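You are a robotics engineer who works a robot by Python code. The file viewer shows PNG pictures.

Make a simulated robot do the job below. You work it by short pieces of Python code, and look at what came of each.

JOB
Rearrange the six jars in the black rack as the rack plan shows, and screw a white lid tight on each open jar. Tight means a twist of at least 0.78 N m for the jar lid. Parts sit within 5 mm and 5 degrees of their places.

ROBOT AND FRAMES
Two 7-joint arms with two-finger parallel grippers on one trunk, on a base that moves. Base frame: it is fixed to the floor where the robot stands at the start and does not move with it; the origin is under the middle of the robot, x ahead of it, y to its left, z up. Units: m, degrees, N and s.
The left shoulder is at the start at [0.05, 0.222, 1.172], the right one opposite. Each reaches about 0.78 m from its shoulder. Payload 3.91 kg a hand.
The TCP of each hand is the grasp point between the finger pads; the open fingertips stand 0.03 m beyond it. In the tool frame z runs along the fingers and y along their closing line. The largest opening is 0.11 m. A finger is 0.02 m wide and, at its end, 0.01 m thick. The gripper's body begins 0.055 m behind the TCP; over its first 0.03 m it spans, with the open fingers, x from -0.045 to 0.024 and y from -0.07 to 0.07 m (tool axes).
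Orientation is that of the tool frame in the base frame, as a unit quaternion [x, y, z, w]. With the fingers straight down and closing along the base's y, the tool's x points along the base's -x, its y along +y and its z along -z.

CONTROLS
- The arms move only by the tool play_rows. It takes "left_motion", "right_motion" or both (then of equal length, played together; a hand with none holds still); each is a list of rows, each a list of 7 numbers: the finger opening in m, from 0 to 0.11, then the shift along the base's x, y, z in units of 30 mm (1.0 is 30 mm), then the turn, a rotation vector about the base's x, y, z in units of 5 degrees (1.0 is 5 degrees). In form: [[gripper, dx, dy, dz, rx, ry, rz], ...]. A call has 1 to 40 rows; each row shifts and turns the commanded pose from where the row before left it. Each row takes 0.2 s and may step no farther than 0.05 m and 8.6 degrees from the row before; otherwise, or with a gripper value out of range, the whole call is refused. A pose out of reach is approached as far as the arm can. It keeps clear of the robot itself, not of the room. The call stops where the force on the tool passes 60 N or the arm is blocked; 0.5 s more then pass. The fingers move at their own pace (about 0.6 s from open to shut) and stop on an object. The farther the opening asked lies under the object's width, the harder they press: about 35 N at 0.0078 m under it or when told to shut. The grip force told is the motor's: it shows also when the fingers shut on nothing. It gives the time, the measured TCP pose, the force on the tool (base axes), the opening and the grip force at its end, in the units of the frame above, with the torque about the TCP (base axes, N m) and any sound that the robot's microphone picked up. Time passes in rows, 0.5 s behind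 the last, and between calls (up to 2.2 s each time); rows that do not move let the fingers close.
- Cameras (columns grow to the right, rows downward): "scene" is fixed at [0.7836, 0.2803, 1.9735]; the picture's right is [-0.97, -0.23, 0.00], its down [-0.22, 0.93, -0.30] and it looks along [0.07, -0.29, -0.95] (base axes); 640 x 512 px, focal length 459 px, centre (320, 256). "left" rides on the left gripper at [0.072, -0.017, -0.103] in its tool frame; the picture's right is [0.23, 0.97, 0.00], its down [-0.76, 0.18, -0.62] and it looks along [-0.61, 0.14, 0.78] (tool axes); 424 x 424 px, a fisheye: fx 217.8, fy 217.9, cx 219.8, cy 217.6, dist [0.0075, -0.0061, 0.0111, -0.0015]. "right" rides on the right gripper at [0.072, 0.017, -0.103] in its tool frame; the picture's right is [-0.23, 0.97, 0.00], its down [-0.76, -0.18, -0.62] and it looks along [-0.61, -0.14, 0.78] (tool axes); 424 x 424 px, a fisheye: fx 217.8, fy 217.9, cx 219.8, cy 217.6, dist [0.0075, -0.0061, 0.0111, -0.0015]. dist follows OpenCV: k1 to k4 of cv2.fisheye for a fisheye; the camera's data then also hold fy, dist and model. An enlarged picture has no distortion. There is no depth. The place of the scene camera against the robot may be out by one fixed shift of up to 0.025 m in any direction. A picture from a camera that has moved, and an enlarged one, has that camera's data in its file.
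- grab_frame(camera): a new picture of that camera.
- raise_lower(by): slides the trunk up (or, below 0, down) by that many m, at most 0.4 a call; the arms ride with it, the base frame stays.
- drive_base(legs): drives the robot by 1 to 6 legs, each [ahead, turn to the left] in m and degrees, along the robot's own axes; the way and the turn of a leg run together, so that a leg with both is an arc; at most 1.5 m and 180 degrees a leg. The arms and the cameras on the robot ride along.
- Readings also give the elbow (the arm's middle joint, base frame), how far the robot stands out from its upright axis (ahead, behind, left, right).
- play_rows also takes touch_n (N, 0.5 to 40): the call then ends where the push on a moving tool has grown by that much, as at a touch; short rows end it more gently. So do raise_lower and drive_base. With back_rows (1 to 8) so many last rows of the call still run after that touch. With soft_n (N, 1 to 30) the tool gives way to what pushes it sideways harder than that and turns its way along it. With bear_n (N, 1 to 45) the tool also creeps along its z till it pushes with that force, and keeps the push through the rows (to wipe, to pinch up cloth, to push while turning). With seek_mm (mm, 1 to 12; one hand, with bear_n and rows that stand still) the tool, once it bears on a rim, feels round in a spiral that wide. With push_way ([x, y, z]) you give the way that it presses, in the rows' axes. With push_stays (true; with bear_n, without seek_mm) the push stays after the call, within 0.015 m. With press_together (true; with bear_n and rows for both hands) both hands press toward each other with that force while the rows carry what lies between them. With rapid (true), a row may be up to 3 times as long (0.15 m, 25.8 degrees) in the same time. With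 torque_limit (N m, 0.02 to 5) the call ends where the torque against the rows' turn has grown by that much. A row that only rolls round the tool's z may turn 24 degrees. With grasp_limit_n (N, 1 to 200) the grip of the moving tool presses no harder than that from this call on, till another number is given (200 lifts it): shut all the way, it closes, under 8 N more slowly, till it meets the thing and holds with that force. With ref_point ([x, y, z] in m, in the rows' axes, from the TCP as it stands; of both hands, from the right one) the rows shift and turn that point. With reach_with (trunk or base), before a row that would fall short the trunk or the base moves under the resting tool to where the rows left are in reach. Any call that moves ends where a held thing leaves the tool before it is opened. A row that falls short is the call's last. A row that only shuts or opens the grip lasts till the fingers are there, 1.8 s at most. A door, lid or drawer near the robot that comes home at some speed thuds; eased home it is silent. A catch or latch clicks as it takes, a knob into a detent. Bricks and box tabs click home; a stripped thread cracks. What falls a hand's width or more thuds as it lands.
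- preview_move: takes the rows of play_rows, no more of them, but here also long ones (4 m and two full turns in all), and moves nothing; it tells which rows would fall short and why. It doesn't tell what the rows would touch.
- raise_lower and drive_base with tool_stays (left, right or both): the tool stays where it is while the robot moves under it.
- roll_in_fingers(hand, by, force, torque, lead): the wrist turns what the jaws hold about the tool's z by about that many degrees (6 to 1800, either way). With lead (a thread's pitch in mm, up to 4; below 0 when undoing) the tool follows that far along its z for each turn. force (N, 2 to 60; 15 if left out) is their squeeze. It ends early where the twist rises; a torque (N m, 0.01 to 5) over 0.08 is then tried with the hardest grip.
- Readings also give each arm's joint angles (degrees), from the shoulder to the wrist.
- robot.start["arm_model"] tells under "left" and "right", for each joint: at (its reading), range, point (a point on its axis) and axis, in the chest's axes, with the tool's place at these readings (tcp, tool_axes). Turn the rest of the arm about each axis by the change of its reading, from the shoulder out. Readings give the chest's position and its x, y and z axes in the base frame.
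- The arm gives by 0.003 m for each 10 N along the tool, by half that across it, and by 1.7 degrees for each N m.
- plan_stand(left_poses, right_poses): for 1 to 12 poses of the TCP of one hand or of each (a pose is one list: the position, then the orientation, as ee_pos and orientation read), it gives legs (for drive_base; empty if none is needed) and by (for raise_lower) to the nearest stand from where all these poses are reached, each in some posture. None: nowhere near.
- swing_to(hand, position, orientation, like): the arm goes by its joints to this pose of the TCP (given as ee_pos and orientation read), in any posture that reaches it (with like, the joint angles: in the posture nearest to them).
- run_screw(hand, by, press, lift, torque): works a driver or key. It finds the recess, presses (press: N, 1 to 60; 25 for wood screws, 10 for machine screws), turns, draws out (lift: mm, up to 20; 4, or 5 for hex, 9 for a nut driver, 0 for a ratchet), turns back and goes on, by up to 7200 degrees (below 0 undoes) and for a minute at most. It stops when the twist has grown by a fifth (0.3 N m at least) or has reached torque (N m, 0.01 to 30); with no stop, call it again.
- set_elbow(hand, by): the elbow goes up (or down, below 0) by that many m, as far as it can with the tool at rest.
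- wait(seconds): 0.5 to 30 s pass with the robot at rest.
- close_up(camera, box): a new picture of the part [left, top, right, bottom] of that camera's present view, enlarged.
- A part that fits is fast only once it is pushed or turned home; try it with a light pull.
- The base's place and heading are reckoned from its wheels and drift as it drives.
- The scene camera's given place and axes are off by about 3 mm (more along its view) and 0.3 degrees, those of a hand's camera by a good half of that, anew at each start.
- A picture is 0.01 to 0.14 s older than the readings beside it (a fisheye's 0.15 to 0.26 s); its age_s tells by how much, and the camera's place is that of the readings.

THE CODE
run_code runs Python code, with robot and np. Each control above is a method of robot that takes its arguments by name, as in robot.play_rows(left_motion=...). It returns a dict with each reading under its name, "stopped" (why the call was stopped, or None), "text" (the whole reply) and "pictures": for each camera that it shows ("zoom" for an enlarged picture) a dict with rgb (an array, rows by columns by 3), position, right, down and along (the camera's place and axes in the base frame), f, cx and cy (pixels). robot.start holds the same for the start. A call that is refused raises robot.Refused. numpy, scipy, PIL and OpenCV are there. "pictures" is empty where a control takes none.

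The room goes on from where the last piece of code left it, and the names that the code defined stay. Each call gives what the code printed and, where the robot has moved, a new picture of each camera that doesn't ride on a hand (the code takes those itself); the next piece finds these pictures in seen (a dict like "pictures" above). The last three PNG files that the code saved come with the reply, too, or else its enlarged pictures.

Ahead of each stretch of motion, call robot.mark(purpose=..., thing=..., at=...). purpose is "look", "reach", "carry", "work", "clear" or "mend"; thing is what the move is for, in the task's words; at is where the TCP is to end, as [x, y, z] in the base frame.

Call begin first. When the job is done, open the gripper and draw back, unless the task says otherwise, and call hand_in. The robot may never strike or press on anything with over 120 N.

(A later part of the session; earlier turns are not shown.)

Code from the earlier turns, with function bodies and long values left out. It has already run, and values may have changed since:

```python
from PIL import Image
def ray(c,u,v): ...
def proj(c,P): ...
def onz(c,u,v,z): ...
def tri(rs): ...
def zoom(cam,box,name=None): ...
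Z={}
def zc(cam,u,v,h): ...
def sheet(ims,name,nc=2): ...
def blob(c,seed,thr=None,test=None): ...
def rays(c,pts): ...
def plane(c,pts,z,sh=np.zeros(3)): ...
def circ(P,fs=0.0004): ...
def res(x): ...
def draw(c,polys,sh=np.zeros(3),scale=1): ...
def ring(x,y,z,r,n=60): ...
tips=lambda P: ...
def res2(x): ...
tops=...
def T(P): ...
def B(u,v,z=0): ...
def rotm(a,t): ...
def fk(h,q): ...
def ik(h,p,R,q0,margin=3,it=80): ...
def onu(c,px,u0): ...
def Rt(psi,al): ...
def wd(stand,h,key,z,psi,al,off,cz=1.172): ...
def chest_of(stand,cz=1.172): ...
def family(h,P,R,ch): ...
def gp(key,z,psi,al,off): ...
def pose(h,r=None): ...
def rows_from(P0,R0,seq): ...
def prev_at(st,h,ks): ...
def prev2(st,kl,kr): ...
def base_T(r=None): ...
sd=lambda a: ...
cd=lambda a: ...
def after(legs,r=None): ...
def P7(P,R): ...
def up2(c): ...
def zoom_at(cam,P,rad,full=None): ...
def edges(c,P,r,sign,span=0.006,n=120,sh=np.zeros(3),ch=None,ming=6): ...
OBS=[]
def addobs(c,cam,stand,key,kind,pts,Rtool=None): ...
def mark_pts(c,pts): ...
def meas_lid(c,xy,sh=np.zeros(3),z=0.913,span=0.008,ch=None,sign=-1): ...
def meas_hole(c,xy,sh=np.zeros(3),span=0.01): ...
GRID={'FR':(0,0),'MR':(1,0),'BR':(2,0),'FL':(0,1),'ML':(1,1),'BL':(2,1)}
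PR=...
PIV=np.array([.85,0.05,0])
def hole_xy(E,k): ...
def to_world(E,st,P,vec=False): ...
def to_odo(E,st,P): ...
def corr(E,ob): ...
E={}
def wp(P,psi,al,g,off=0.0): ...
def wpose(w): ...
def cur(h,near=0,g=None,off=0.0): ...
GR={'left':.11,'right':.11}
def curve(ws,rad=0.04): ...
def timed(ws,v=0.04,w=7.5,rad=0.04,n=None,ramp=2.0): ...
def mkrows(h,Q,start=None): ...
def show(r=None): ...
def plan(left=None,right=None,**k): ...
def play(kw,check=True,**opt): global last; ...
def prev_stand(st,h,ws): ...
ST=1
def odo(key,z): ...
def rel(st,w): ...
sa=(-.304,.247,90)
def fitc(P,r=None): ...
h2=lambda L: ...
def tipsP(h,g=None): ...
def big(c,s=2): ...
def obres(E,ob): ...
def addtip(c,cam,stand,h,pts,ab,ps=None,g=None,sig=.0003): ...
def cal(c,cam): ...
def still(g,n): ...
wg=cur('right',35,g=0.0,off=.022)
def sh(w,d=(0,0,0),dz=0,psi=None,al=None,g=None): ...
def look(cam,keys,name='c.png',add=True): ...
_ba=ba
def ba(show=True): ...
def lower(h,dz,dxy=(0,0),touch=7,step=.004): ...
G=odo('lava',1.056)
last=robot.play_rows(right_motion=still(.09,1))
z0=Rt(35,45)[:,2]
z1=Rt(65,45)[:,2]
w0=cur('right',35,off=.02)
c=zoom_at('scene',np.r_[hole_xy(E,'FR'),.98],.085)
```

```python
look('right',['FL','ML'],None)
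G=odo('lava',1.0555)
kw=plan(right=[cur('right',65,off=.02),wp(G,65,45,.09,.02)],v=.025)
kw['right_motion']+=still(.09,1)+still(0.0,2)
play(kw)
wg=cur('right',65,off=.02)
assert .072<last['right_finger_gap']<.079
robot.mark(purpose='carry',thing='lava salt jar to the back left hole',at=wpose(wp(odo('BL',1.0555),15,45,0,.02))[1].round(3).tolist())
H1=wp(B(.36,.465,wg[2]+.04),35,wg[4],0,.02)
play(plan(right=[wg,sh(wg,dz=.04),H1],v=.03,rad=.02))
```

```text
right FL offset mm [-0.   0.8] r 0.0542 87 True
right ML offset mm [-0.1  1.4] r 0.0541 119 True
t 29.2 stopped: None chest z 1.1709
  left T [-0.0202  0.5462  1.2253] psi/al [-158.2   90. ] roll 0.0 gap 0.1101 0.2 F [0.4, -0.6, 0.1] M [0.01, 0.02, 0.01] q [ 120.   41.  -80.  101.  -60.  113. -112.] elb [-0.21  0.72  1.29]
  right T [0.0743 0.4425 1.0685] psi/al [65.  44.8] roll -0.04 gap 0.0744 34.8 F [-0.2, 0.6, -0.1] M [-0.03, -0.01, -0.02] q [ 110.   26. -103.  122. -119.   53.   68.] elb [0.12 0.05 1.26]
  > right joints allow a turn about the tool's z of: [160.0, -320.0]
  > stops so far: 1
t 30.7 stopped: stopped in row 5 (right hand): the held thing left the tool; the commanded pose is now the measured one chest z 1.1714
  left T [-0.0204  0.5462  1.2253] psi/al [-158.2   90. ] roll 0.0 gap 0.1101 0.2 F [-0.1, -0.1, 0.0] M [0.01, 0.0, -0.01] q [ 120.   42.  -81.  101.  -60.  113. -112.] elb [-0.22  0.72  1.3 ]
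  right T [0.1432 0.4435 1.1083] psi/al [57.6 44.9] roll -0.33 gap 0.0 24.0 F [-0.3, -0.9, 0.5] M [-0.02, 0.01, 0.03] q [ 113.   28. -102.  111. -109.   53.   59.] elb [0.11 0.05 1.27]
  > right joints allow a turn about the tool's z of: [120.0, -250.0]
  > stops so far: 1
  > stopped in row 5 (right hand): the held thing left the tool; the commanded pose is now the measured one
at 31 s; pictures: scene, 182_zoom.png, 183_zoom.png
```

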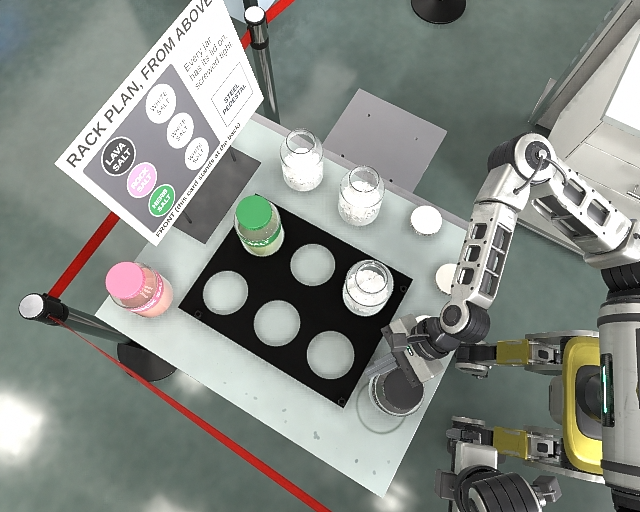

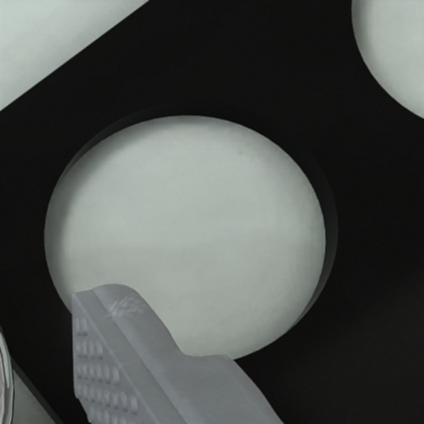

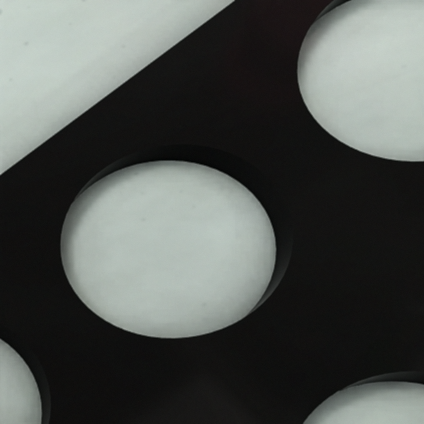

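```python
print(last['text'])
c=zc('scene',396,392,42)
sheet([Z['lava']['rgb'],c['rgb']],'a.png');Z['s']=c
c=zoom('left',[95,95,190,185]);sheet([Z['lav1l']['rgb'],c['rgb']],'b.png');Z['l']=c
print(np.round(plan(right=[wg,sh(wg,dz=.04),H1],v=.03,rad=.02)['right_motion'][1:7],2))
```

```text
clock: 30.7
left_ee_pos: [0.5685, 0.3313, 1.2253]
left_orientation: [-0.04, 0.999, 0.0, 0.0]
left_wrist_force: [-0.1, -0.1, 0.0]
left_wrist_torque: [0.01, 0.0, -0.01]
left_finger_gap: 0.1101
left_finger_force: 0.2
left_joint angles: [120.3, 41.5, -80.6, 101.2, -59.9, 112.8, -112.0]
left_elbow: [0.4351, 0.5596, 1.2952]
right_ee_pos: [0.6944, 0.1848, 1.1083]
right_orientation: [0.867, 0.318, 0.359, -0.135]
right_wrist_force: [-0.3, -0.9, 0.5]
right_wrist_torque: [-0.02, 0.01, 0.03]
right_finger_gap: 0.0
right_finger_force: 24.0
right_joint angles: [112.7, 27.6, -101.5, 110.8, -109.1, 53.1, 59.4]
right_elbow: [0.5453, -0.1848, 1.275]
right joints allow a turn about the tool's z of: [120.0, -250.0]
trunk travel left (down, up): [-0.415, 0.068]
robot x, y, heading: [0.2155, 0.1329, 4.4]
stands out: [0.508, 0.293, 0.47, 0.403]
chest position: [0.2161, 0.1328, 1.1714]
chest axes: [[0.9968, 0.08, 0.0001], [-0.08, 0.9968, 0.0], [-0.0001, 0.0, 1.0]]
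stops so far: 1
stopped in row 5 (right hand): the held thing left the tool; the commanded pose is now the measured one
[[ 0.    0.03 -0.01  0.7   0.   -0.   -0.02]
 [ 0.    0.72 -0.19  0.41  0.   -0.   -0.49]
 [ 0.    0.9  -0.23  0.   -0.    0.   -0.61]
 [ 0.    0.9  -0.23  0.    0.   -0.   -0.61]
 [ 0.    0.9  -0.23  0.   -0.   -0.   -0.61]
 [ 0.    0.9  -0.23  0.   -0.   -0.   -0.61]]
at 31 s; pictures: a.png, b.png
```

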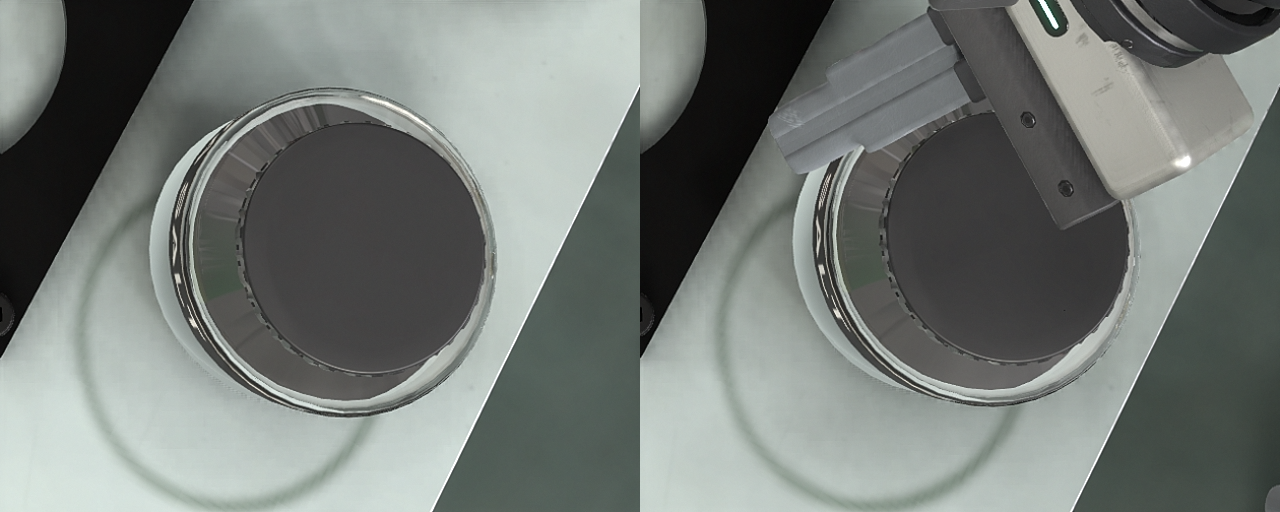

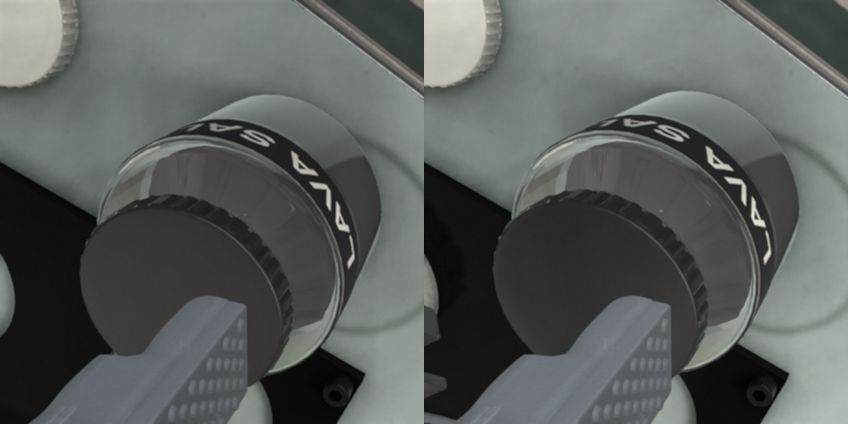

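```python
x,e=fitc(plane(cal(Z['s'],'scene'),np.array(tops['lava'])+[3.5,-11.5],1.063));x0,e0=fitc(plane(cal(Z['lava'],'scene'),tops['lava'],1.063));print(x,x0,odo('lava',0))
LAV=odo('lava',0)+np.r_[x[:2]-x0[:2],0]
G=LAV+[0,0,1.0565]
robot.mark(purpose='mend',thing='lava salt jar',at=wpose(wp(G,60,45,.1,.013))[1].round(3).tolist())
w0=cur('right',60,g=.1,off=.013)
kw=plan(right=[w0,wp(G+[0,0,.042],60,45,.1,.013),wp(G,60,45,.095,.013)],v=.02,rad=.015)
kw['right_motion']+=still(.095,1)+still(0.0,2)
play(kw)
c=zoom_at('right',LAV+[0,0,1.05],.075);Z['r0']=c
Image.fromarray(draw(cal(c,'right'),[ring(*LAV[:2],1.063,.0377)],scale=2)).save('a.png')
c=zoom('left',[85,100,180,190]);Z['l0']=c;Image.fromarray(big(c)).save('b.png')
Z['s0']=zc('scene',396,392,42)
```

```text
[0.6383 0.2115 0.0377] [0.6388 0.2152 0.0376] [0.6389 0.2153 0.    ]
t 33.3 stopped: None chest z 1.1725
  left T [-0.0201  0.5464  1.2252] psi/al [-158.2   90. ] roll 0.0 gap 0.1101 0.1 F [0.2, 0.2, -0.1] M [0.03, 0.04, 0.0] q [ 120.   42.  -81.  101.  -60.  113. -112.] elb [-0.22  0.72  1.3 ]
  right T [0.0763 0.4462 1.0657] psi/al [59.8 44.8] roll 0.09 gap 0.0749 34.4 F [0.0, 0.5, -0.5] M [0.09, -0.11, -0.02] q [ 109.   24. -103.  122. -122.   57.   75.] elb [0.11 0.07 1.26]
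  > right joints allow a turn about the tool's z of: [160.0, -320.0]
  > stops so far: 1
at 33 s; pictures: scene, a.png, b.png
```

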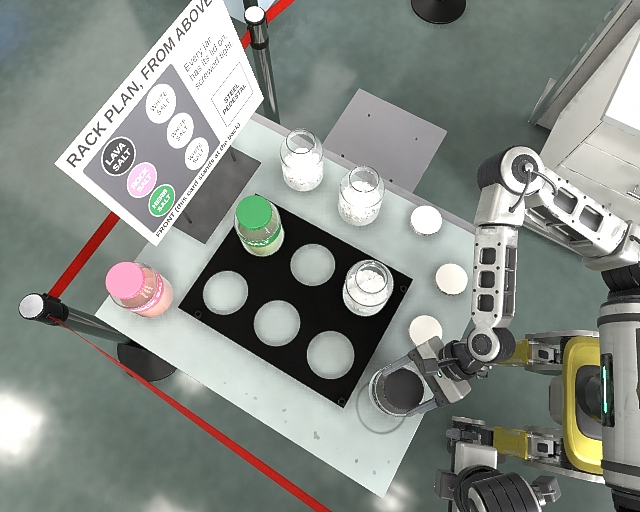

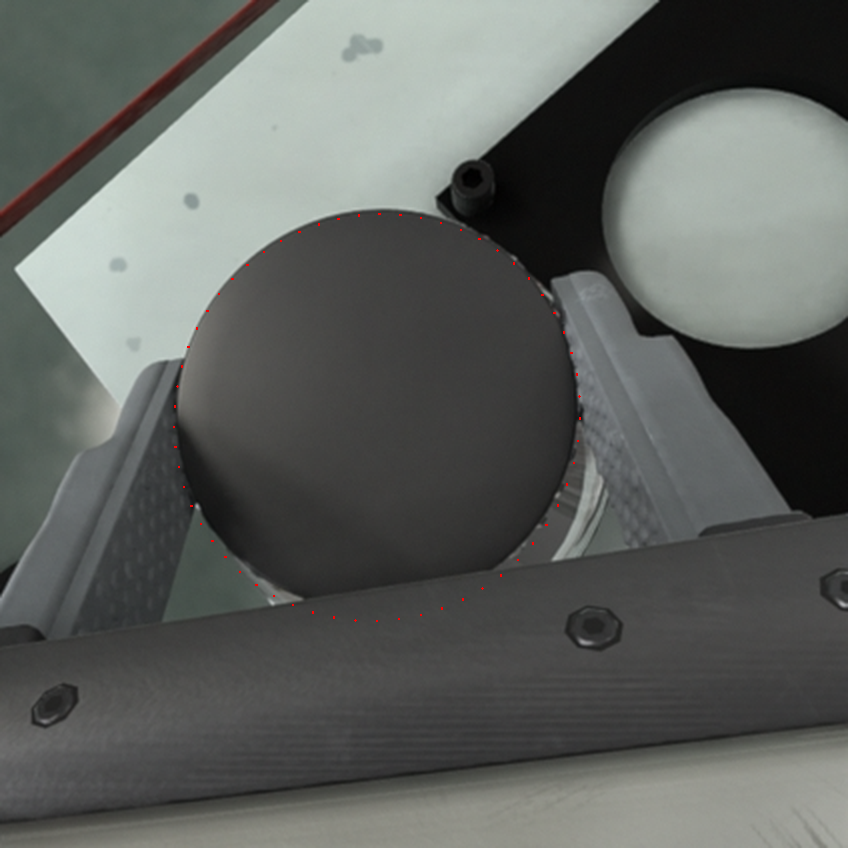

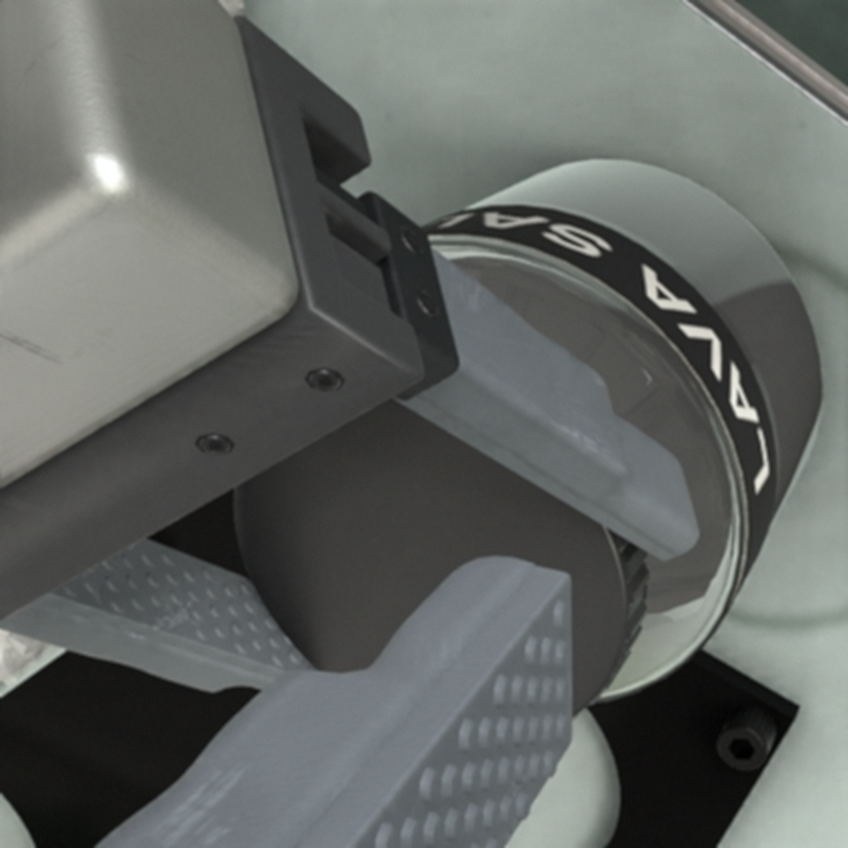

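```python
wg=cur('right',60,off=.013)
play({'right_motion':[[0,0,0,.00233/.03,0,0,0]]*3+still(0,2)})
c1=zoom('left',[85,100,180,190]);c2=zoom_at('right',LAV+[0,0,1.05+cur('right',60,off=.013)[2]-wg[2]],.075)
sheet([Z['l0']['rgb'],c1['rgb'],Z['r0']['rgb'],c2['rgb']],'a.png')
```

```text
t 34.4 stopped: None chest z 1.1724
  left T [-0.0197  0.5465  1.2253] psi/al [-158.2   90. ] roll 0.0 gap 0.1101 0.0 F [-0.2, 0.5, 0.2] M [0.0, -0.02, 0.01] q [ 120.   42.  -81.  101.  -60.  113. -112.] elb [-0.22  0.72  1.3 ]
  right T [0.0756 0.4469 1.0697] psi/al [60.  45.2] roll -0.14 gap 0.0749 35.1 F [-0.1, 0.3, -9.1] M [-0.07, 0.08, 0.02] q [ 110.   24. -102.  121. -121.   57.   74.] elb [0.11 0.07 1.27]
  > right joints allow a turn about the tool's z of: [160.0, -330.0]
  > stops so far: 1
at 34 s; pictures: scene, a.png
```

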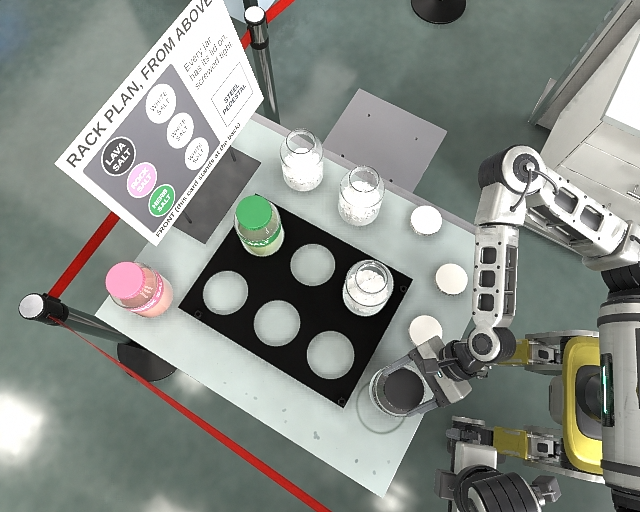

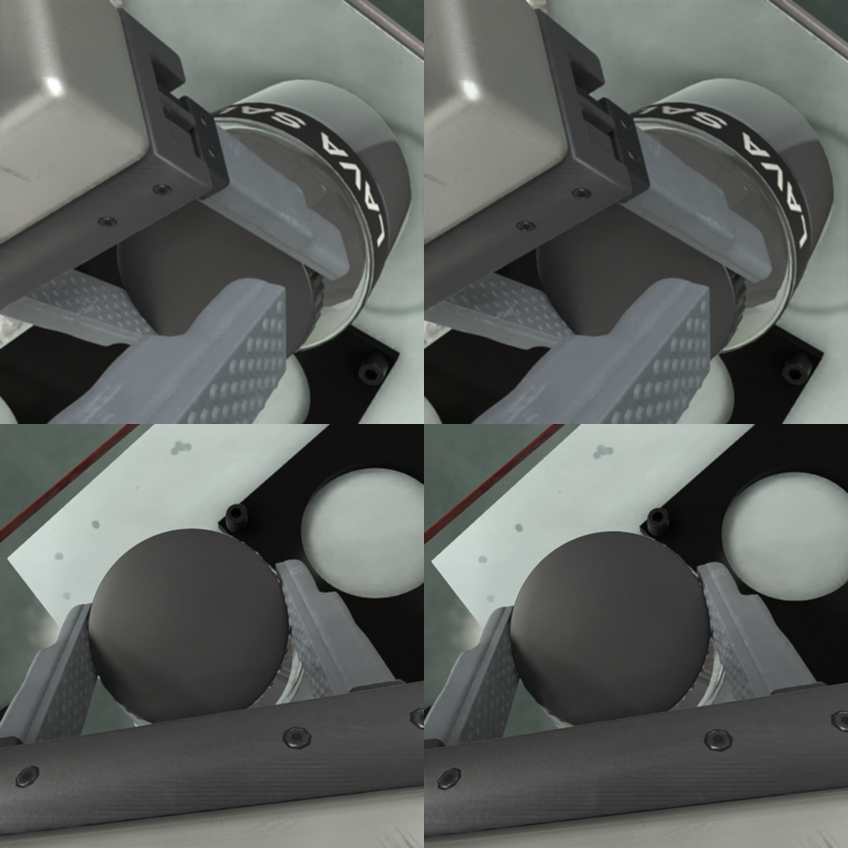

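```python
BOX=[150,150,330,290]
def inhand(): return zoom('right',BOX)
def lid_in_tool(c,ch=None,sign=1,guess=None,z=None):
    cc_=cal(c,'right');P,R=pose('right');top=guess
    for sp in(.004,.0015):
        pts=edges(cc_,top,.0377,sign,sp,ch=ch,ming=10,n=240);x,inl=circ(plane(cc_,pts,top[2]),.0002);top=np.r_[x[:2],top[2]]
    o=cc_['position'];top=o+(top-o)*.0377/x[2]
    return top,R.T@(top-P),int(inl.sum())
w=cur('right',60,off=.013);a0=inhand();print(lid_in_tool(a0,guess=w[:3]+[0,0,.0065]))
robot.mark(purpose='carry',thing='lava salt jar to the back left hole',at=wpose(wp(odo('BL',1.0565),15,45,0,.013))[1].round(3).tolist())
play(plan(right=[w,sh(w,dz=.024)],v=.008))
w=cur('right',60,off=.013);a1=inhand();print(lid_in_tool(a1,guess=w[:3]+[0,0,.0065]))
sheet([a0['rgb'],a1['rgb'],np.clip(128+2*(a1['rgb'].astype(int)-a0['rgb']),0,255).astype(np.uint8)],'a.png',3)
```

```text
(array([0.6388, 0.2131, 1.0651]), array([0.0033, 0.0017, 0.0097]), 145)
t 36.0 stopped: None chest z 1.1732
  left T [-0.0197  0.5464  1.2252] psi/al [-158.2   89.9] roll 0.0 gap 0.1101 0.2 F [-0.1, 0.7, -0.7] M [-0.01, 0.01, 0.03] q [ 120.   42.  -81.  101.  -60.  113. -112.] elb [-0.22  0.72  1.3 ]
  right T [0.0759 0.4463 1.0981] psi/al [59.9 45.2] roll -0.05 gap 0.0749 34.3 F [0.0, -0.6, -9.7] M [-0.03, 0.04, -0.01] q [ 113.   24. -100.  121. -115.   58.   71.] elb [0.11 0.06 1.28]
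  > right joints allow a turn about the tool's z of: [160.0, -330.0]
  > stops so far: 1
(array([0.6385, 0.2117, 1.0927]), array([0.0022, 0.0019, 0.0098]), 137)
at 36 s; pictures: scene, a.png
```

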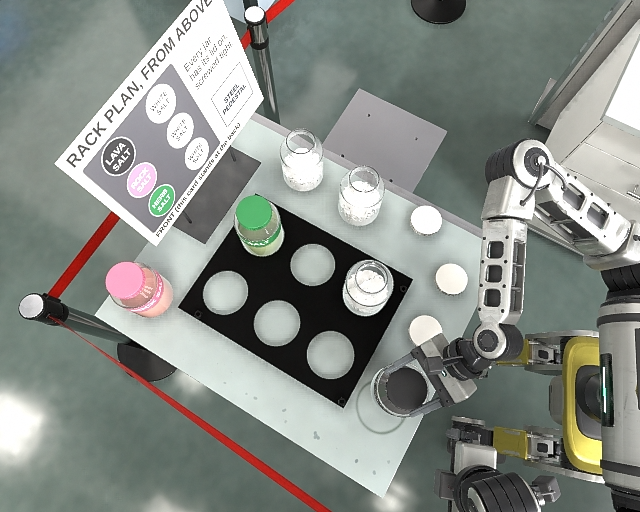

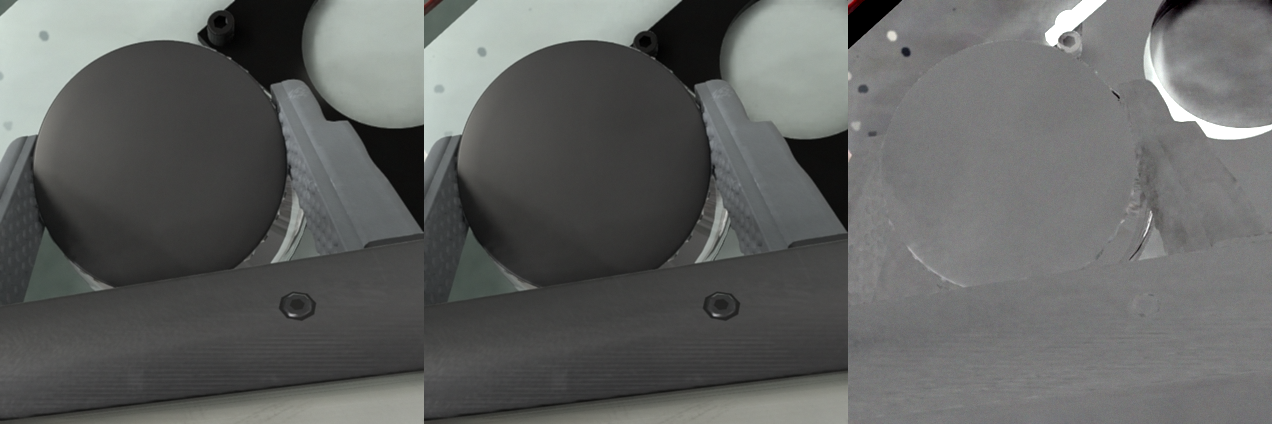

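```python
w=cur('right',60,off=.013)
H1=wp(B(.375,.462,w[2]+.002),35,w[4],0,.013)
play(plan(right=[w,H1],v=.025,ramp=4))
a2=inhand()
sheet([a1['rgb'],a2['rgb'],np.clip(128+2*(a2['rgb'].astype(int)-a1['rgb']),0,255).astype(np.uint8)],'a.png',3)
H1=cur('right',35,off=.013)
chain=[((-.302,.25,a),H1) for a in(35,50,65,80,90)]+[(sa,wp(odo('BL',1.08),20,45,0,.013)),(sa,wp(odo('BL',1.056),20,45,0,.013))]
print(robot.preview_move(right_motion=rows_from(*pose('right'),[rel(*c) for c in chain]))['text'])
```

```text
t 40.4 stopped: None chest z 1.1728
  left T [-0.0191  0.5451  1.226 ] psi/al [-158.2   89.9] roll 0.0 gap 0.1101 0.0 F [-0.1, 0.2, -0.8] M [-0.01, 0.03, 0.0] q [ 120.   42.  -81.  101.  -60.  113. -112.] elb [-0.22  0.72  1.3 ]
  right T [0.367  0.4575 1.0994] psi/al [34.9 45.1] roll 0.23 gap 0.0749 35.1 F [0.2, -0.4, -8.7] M [-0.01, 0.07, -0.02] q [ 103.   13. -103.   57. -100.   51.   39.] elb [0.12 0.13 1.24]
  > right joints allow a turn about the tool's z of: [140.0, -210.0]
  > stops so far: 1
every row is in reach
at 40 s; pictures: scene, a.png
```

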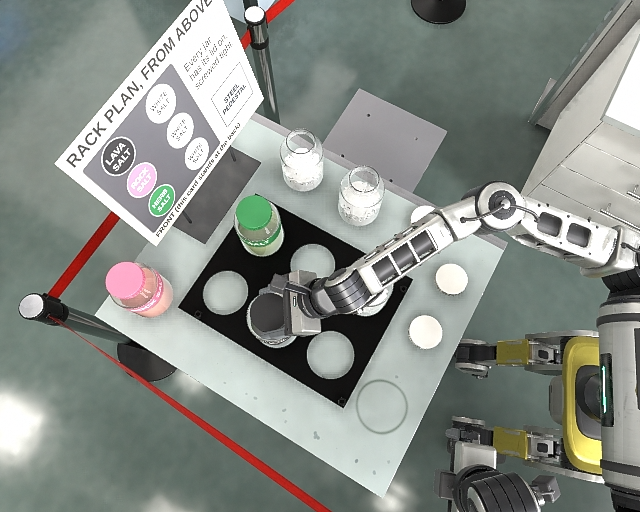

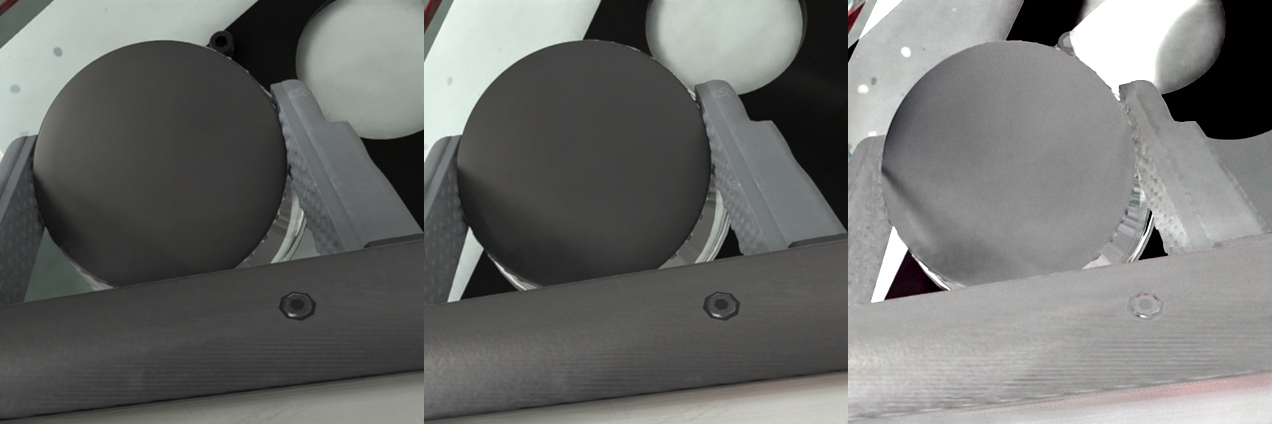

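```python
last=robot.drive_base(legs=[[-0.008,68.4]],tool_stays='right');show();print(base_T())
ST=2;PR['st2']=(E['st1'].copy(),.03);E['st2']=E['st1'].copy()
pr=robot.grab_frame(camera='right')['pictures']['right'];Image.fromarray(up2(pr)).save('a.png')
```

```text
t 50.6 stopped: None chest z 1.1737
  left T [-0.4615  0.6164  1.2254] psi/al [-91.4  90.1] roll -0.23 gap 0.1101 0.0 F [0.3, -0.8, -0.2] M [0.02, 0.01, 0.0] q [ 120.   42.  -80.  101.  -60.  113. -112.] elb [-0.7   0.51  1.29]
  right T [0.3731 0.4389 1.0999] psi/al [33.8 45.1] roll 0.14 gap 0.0749 35.0 F [-0.5, 0.1, -9.9] M [-0.03, 0.03, -0.01] q [ 128.  129.  -90.  114. -126.   87.   28.] elb [0.16 0.15 1.07]
  > stops so far: 1
[-0.3048  0.2443 88.7   ]
at 51 s; pictures: scene, a.png
```

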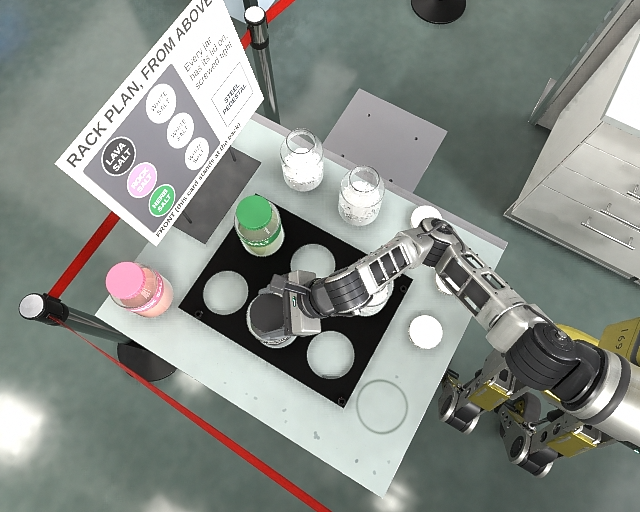

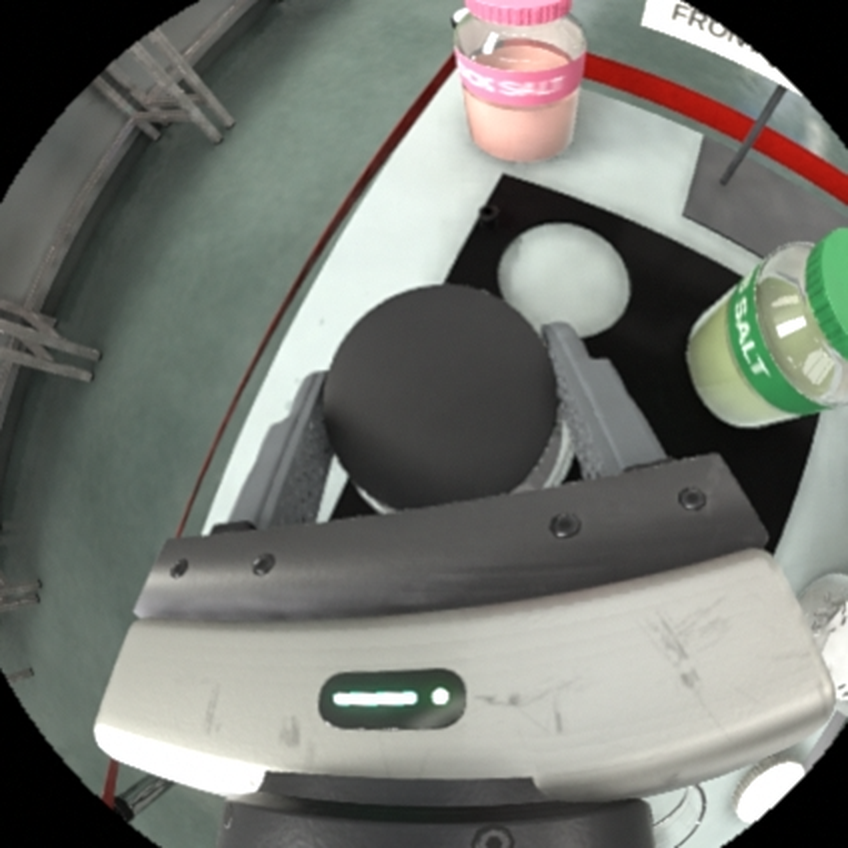

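```python
# first guess: the tool did not move
dpsi=np.radians(1.2);Pw=to_world(E,1,wpose(H1)[1]);Pn=pose('right')[0]
d=Pw-((Pn-PIV)@rotm([0,0,1],dpsi).T+PIV);E['st2']=np.array([d[0],d[1],dpsi]);PR['st2']=(E['st2'].copy(),.02)
look('right',['BL'],'c.png')
c=zoom('scene',[235,275,320,360]);Z['s']=c;w=cur('right',35,off=.013)
Image.fromarray(draw(cal(c,'scene'),[tipsP('right'),ring(*w[:2],w[2]+.0045,.0377),ring(*w[:2],w[2]-.158,.0516)],scale=2)).save('a.png')
pl=robot.grab_frame(camera='left')['pictures']['left']
c=zoom_at('right',odo('pink',.92),.08);Z['r']=c;c2=zoom_at('right',odo('green',.95),.09);c3=zoom_at('right',odo('L1',.915),.06)
sheet([draw(cal(c,'right'),[ring(*odo('pink',.8995),.0516),ring(*odo('pink',1.015),.0516)]),draw(cal(c2,'right'),[ring(*odo('green',.9095),.0516),ring(*odo('green',1.015),.0516)]),draw(cal(c3,'right'),[ring(*odo('L1',.9155),.0377)])],'b.png',3)
```

```text
right BL offset mm [-0.7 -1.8] r 0.0541 85 True
at 51 s; pictures: c.png, a.png, b.png
```

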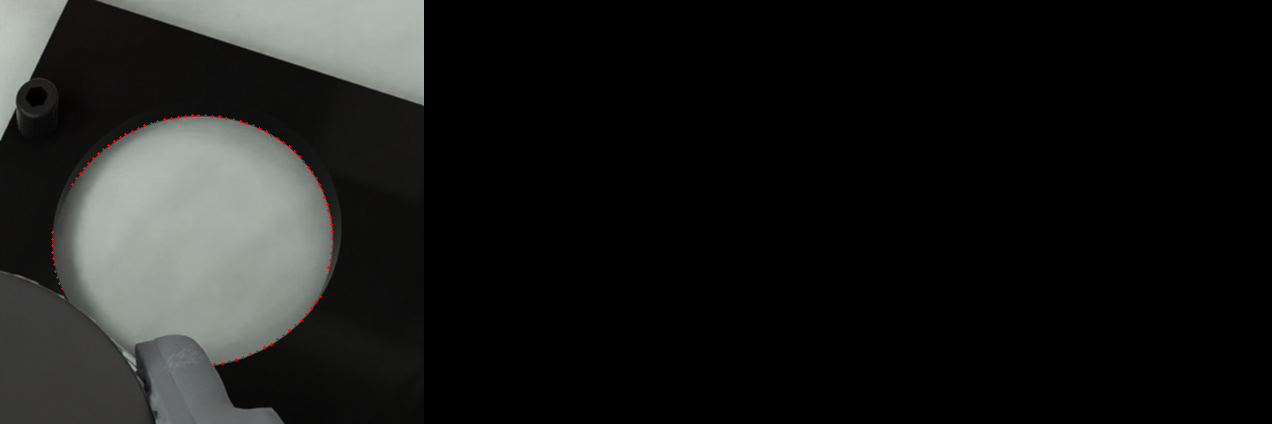

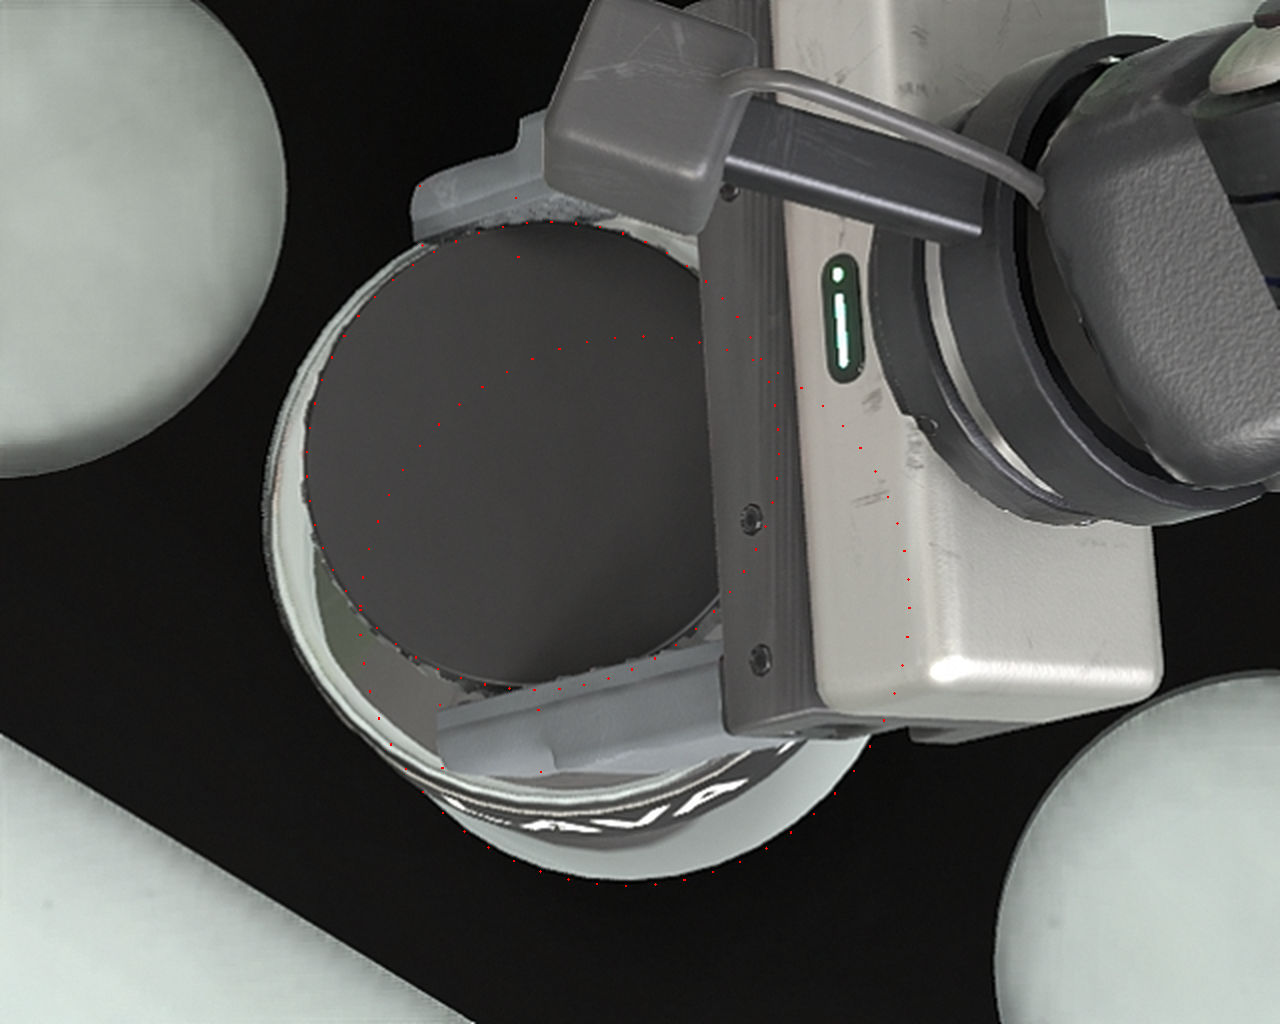

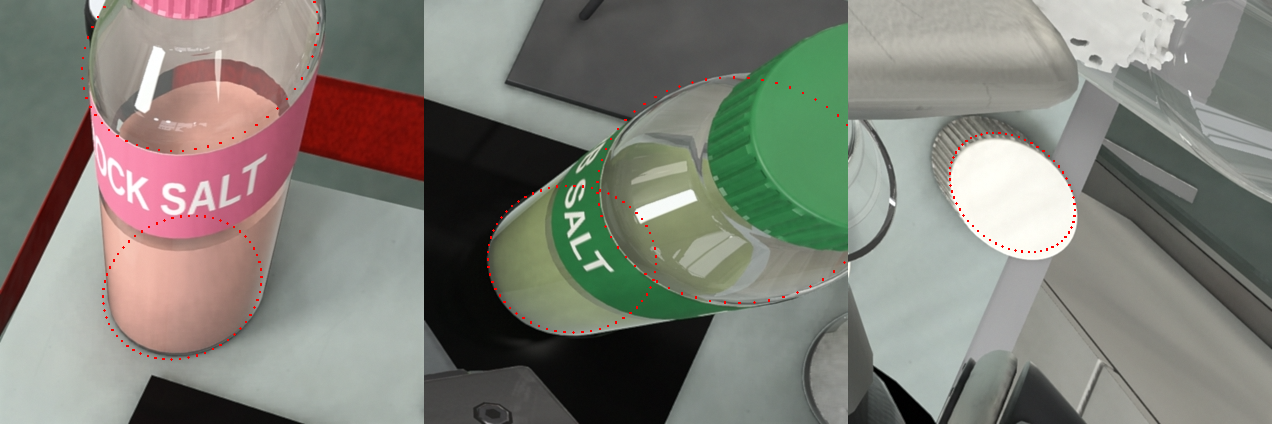

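```python
look('right',['L1'],None)
addtip(Z['s'],'scene',2,'right',h2([(414,240),(437,712)]),[(1,1),(1,-1)],sig=.001)
ba(False);print(E['st2'],odo('BL',0))
last=robot.set_elbow(hand='right',by=0.14);show()
w=cur('right',35,off=.013);G=odo('BL',wg[2]+.021)
play(plan(right=[w,wp([*G[:2],w[2]],20,w[4],0,.013),wp(G,20,w[4],0,.013)],v=.022,ramp=3,rad=.012))
def hover_view(k,off,name='a.png'):
    w=cur('right',20,off=off);lift=w[2]-wg[2]
    c=zoom_at('scene',np.r_[hole_xy(E,k),.96],.1);Z['s']=c
    Image.fromarray(draw(cal(c,'scene'),[ring(*odo(k,E['zp'][1]),.0541),ring(*odo(k,E['zp'][0]+lift),.0516),ring(*odo(k,1.063+lift),.0377)],scale=2)).save(name);print('lift',lift,'grasp point - hole',(w[:2]-odo(k,0)[:2])*1000)
hover_view('BL',.013)
```

```text
right L1 offset mm [-4.2 -0.9] r 0.0381 120 True
cost 68.40018219095214 [('l', 'lava', 0.46), ('r', 'wA', 0.46), ('s', 'tip', 0.55), ('s', 'tip', 0.46)]
[0.0015 0.0221 0.027 ] [1.0619 0.0598 0.    ]
t 52.4 stopped: None chest z 1.1727
  left T [-0.4615  0.6162  1.2255] psi/al [-91.4  90. ] roll -0.16 gap 0.1101 0.1 F [-0.9, 0.4, 0.3] M [-0.03, 0.02, 0.06] q [ 120.   42.  -80.  101.  -60.  113. -112.] elb [-0.7   0.51  1.29]
  right T [0.3728 0.4385 1.0998] psi/al [34.  45.2] roll 0.07 gap 0.0749 35.2 F [0.3, -0.2, -9.7] M [-0.03, 0.06, 0.0] q [  80.  133.  -75.  114. -110.   59.   44.] elb [0.15 0.1  1.21]
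  > stops so far: 1
t 55.6 stopped: None chest z 1.1728
  left T [-0.4613  0.6163  1.2254] psi/al [-91.4  90. ] roll -0.16 gap 0.1101 0.0 F [0.1, 0.1, 0.3] M [0.0, 0.03, 0.02] q [ 120.   42.  -80.  101.  -60.  113. -112.] elb [-0.7   0.51  1.29]
  right T [0.5227 0.4304 1.0856] psi/al [20.2 45. ] roll -0.01 gap 0.0749 34.6 F [0.0, -0.1, -10.3] M [0.0, 0.11, -0.02] q [  75.  116.  -75.   76. -109.   54.   37.] elb [0.2  0.18 1.21]
  > right joints allow a turn about the tool's z of: [140.0, -210.0]
  > stops so far: 1
lift 0.019877481461535895 grasp point - hole [0.4319 0.8274]
at 56 s; pictures: scene, a.png
```

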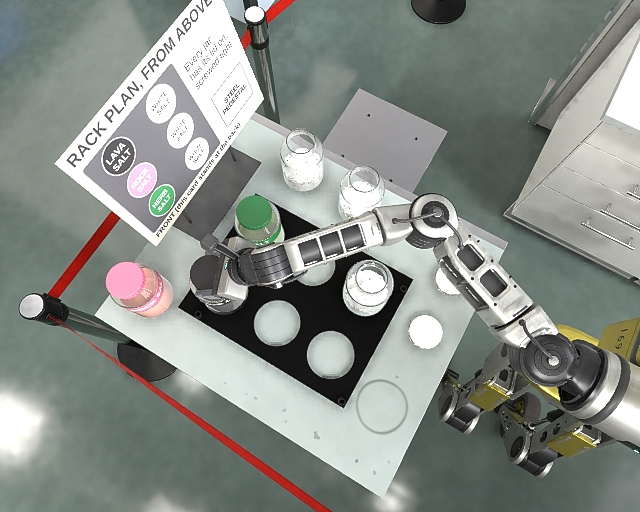

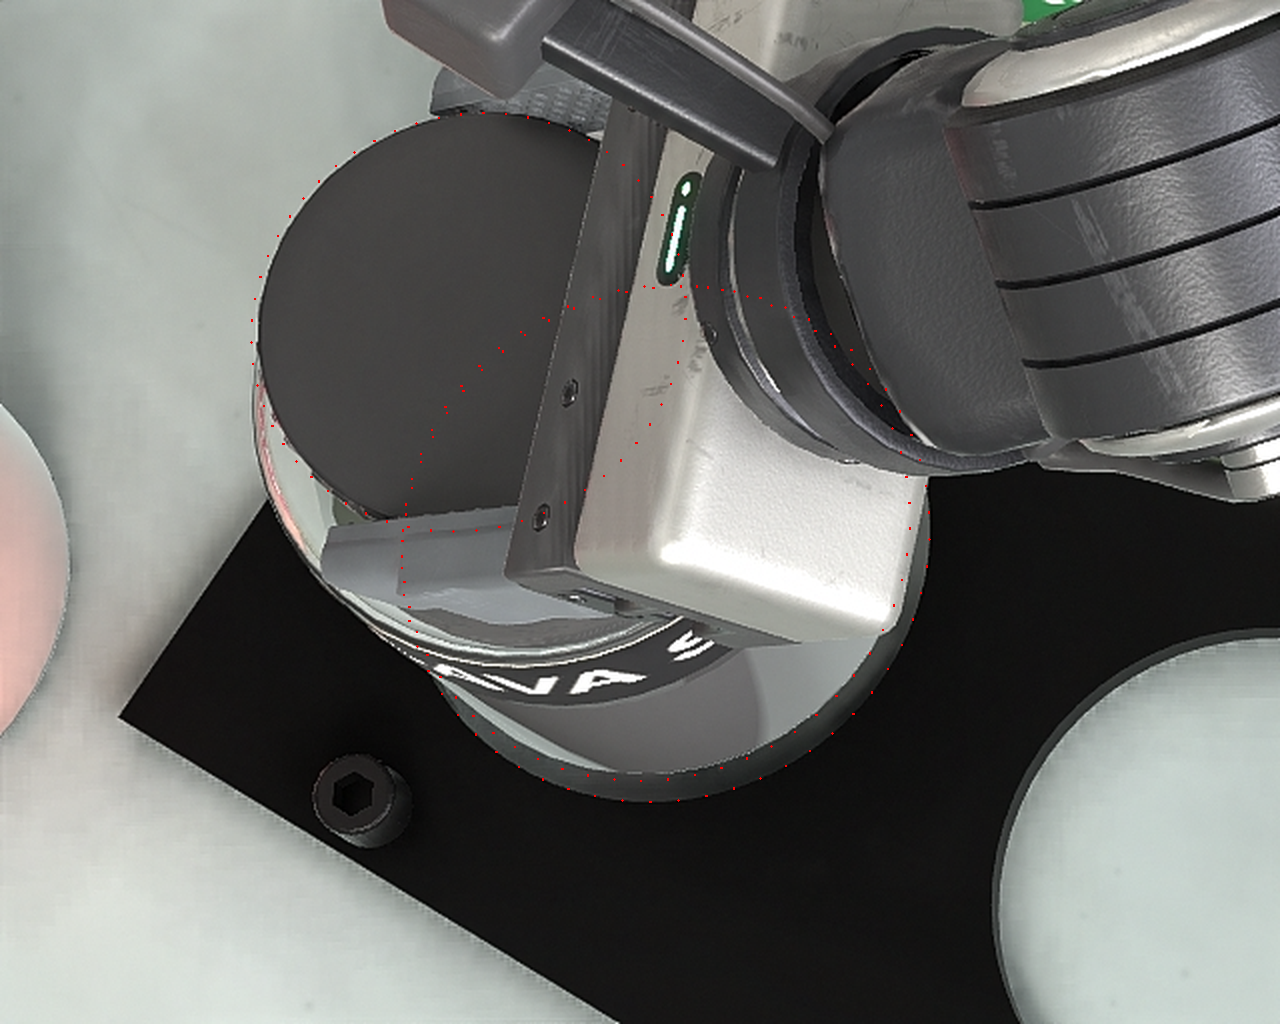

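```python
a1=inhand()
lower('right',.0235,(.0002,.0003),touch=10)
hgt=cur('right',20,off=.013)[2]-wg[2];print('height over grasp',hgt)
if hgt<.004:
    a2=inhand()
    play({'right_motion':[[0,0,0,-.0025/.03,0,0,0]]*2+still(0,2)});print('height over grasp',cur('right',20,off=.013)[2]-wg[2])
    a3=inhand()
    sheet([a1['rgb'],a3['rgb'],np.clip(128+2*(a3['rgb'].astype(int)-a2['rgb']),0,255).astype(np.uint8)],'b.png',3)
hover_view('BL',.013)
```

```text
t 57.1 stopped: None chest z 1.1723
  left T [-0.4625  0.6162  1.2261] psi/al [-91.4  90.1] roll -0.23 gap 0.1101 0.1 F [-0.2, 0.1, -0.6] M [0.0, 0.02, 0.01] q [ 120.   42.  -80.  101.  -60.  113. -112.] elb [-0.7   0.51  1.3 ]
  right T [0.5214 0.4311 1.0665] psi/al [19.7 44.9] roll -0.07 gap 0.0749 34.6 F [1.1, 0.3, -2.2] M [-0.08, 0.06, 0.04] q [  77.  116.  -80.   77. -111.   52.   40.] elb [0.2  0.18 1.2 ]
  > right joints allow a turn about the tool's z of: [140.0, -210.0]
  > stops so far: 1
height over grasp 0.0007847784756882525
t 58.0 stopped: None chest z 1.1734
  left T [-0.464   0.6176  1.2256] psi/al [-91.4  90.1] roll -0.23 gap 0.1101 0.0 F [0.3, -0.6, 0.9] M [-0.02, -0.01, -0.01] q [ 120.   42.  -80.  101.  -60.  113. -112.] elb [-0.7   0.51  1.29]
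  right T [0.521  0.4309 1.0666] psi/al [19.8 44.8] roll -0.03 gap 0.0749 34.6 F [3.3, -0.1, 7.0] M [-0.08, 0.12, 0.02] q [  77.  116.  -80.   77. -111.   51.   40.] elb [0.2  0.18 1.2 ]
  > right joints allow a turn about the tool's z of: [140.0, -210.0]
  > stops so far: 1
height over grasp 0.0009016359186719836
lift 0.0009016359186719836 grasp point - hole [-1.0414  1.7744]
at 58 s; pictures: scene, b.png, a.png
```

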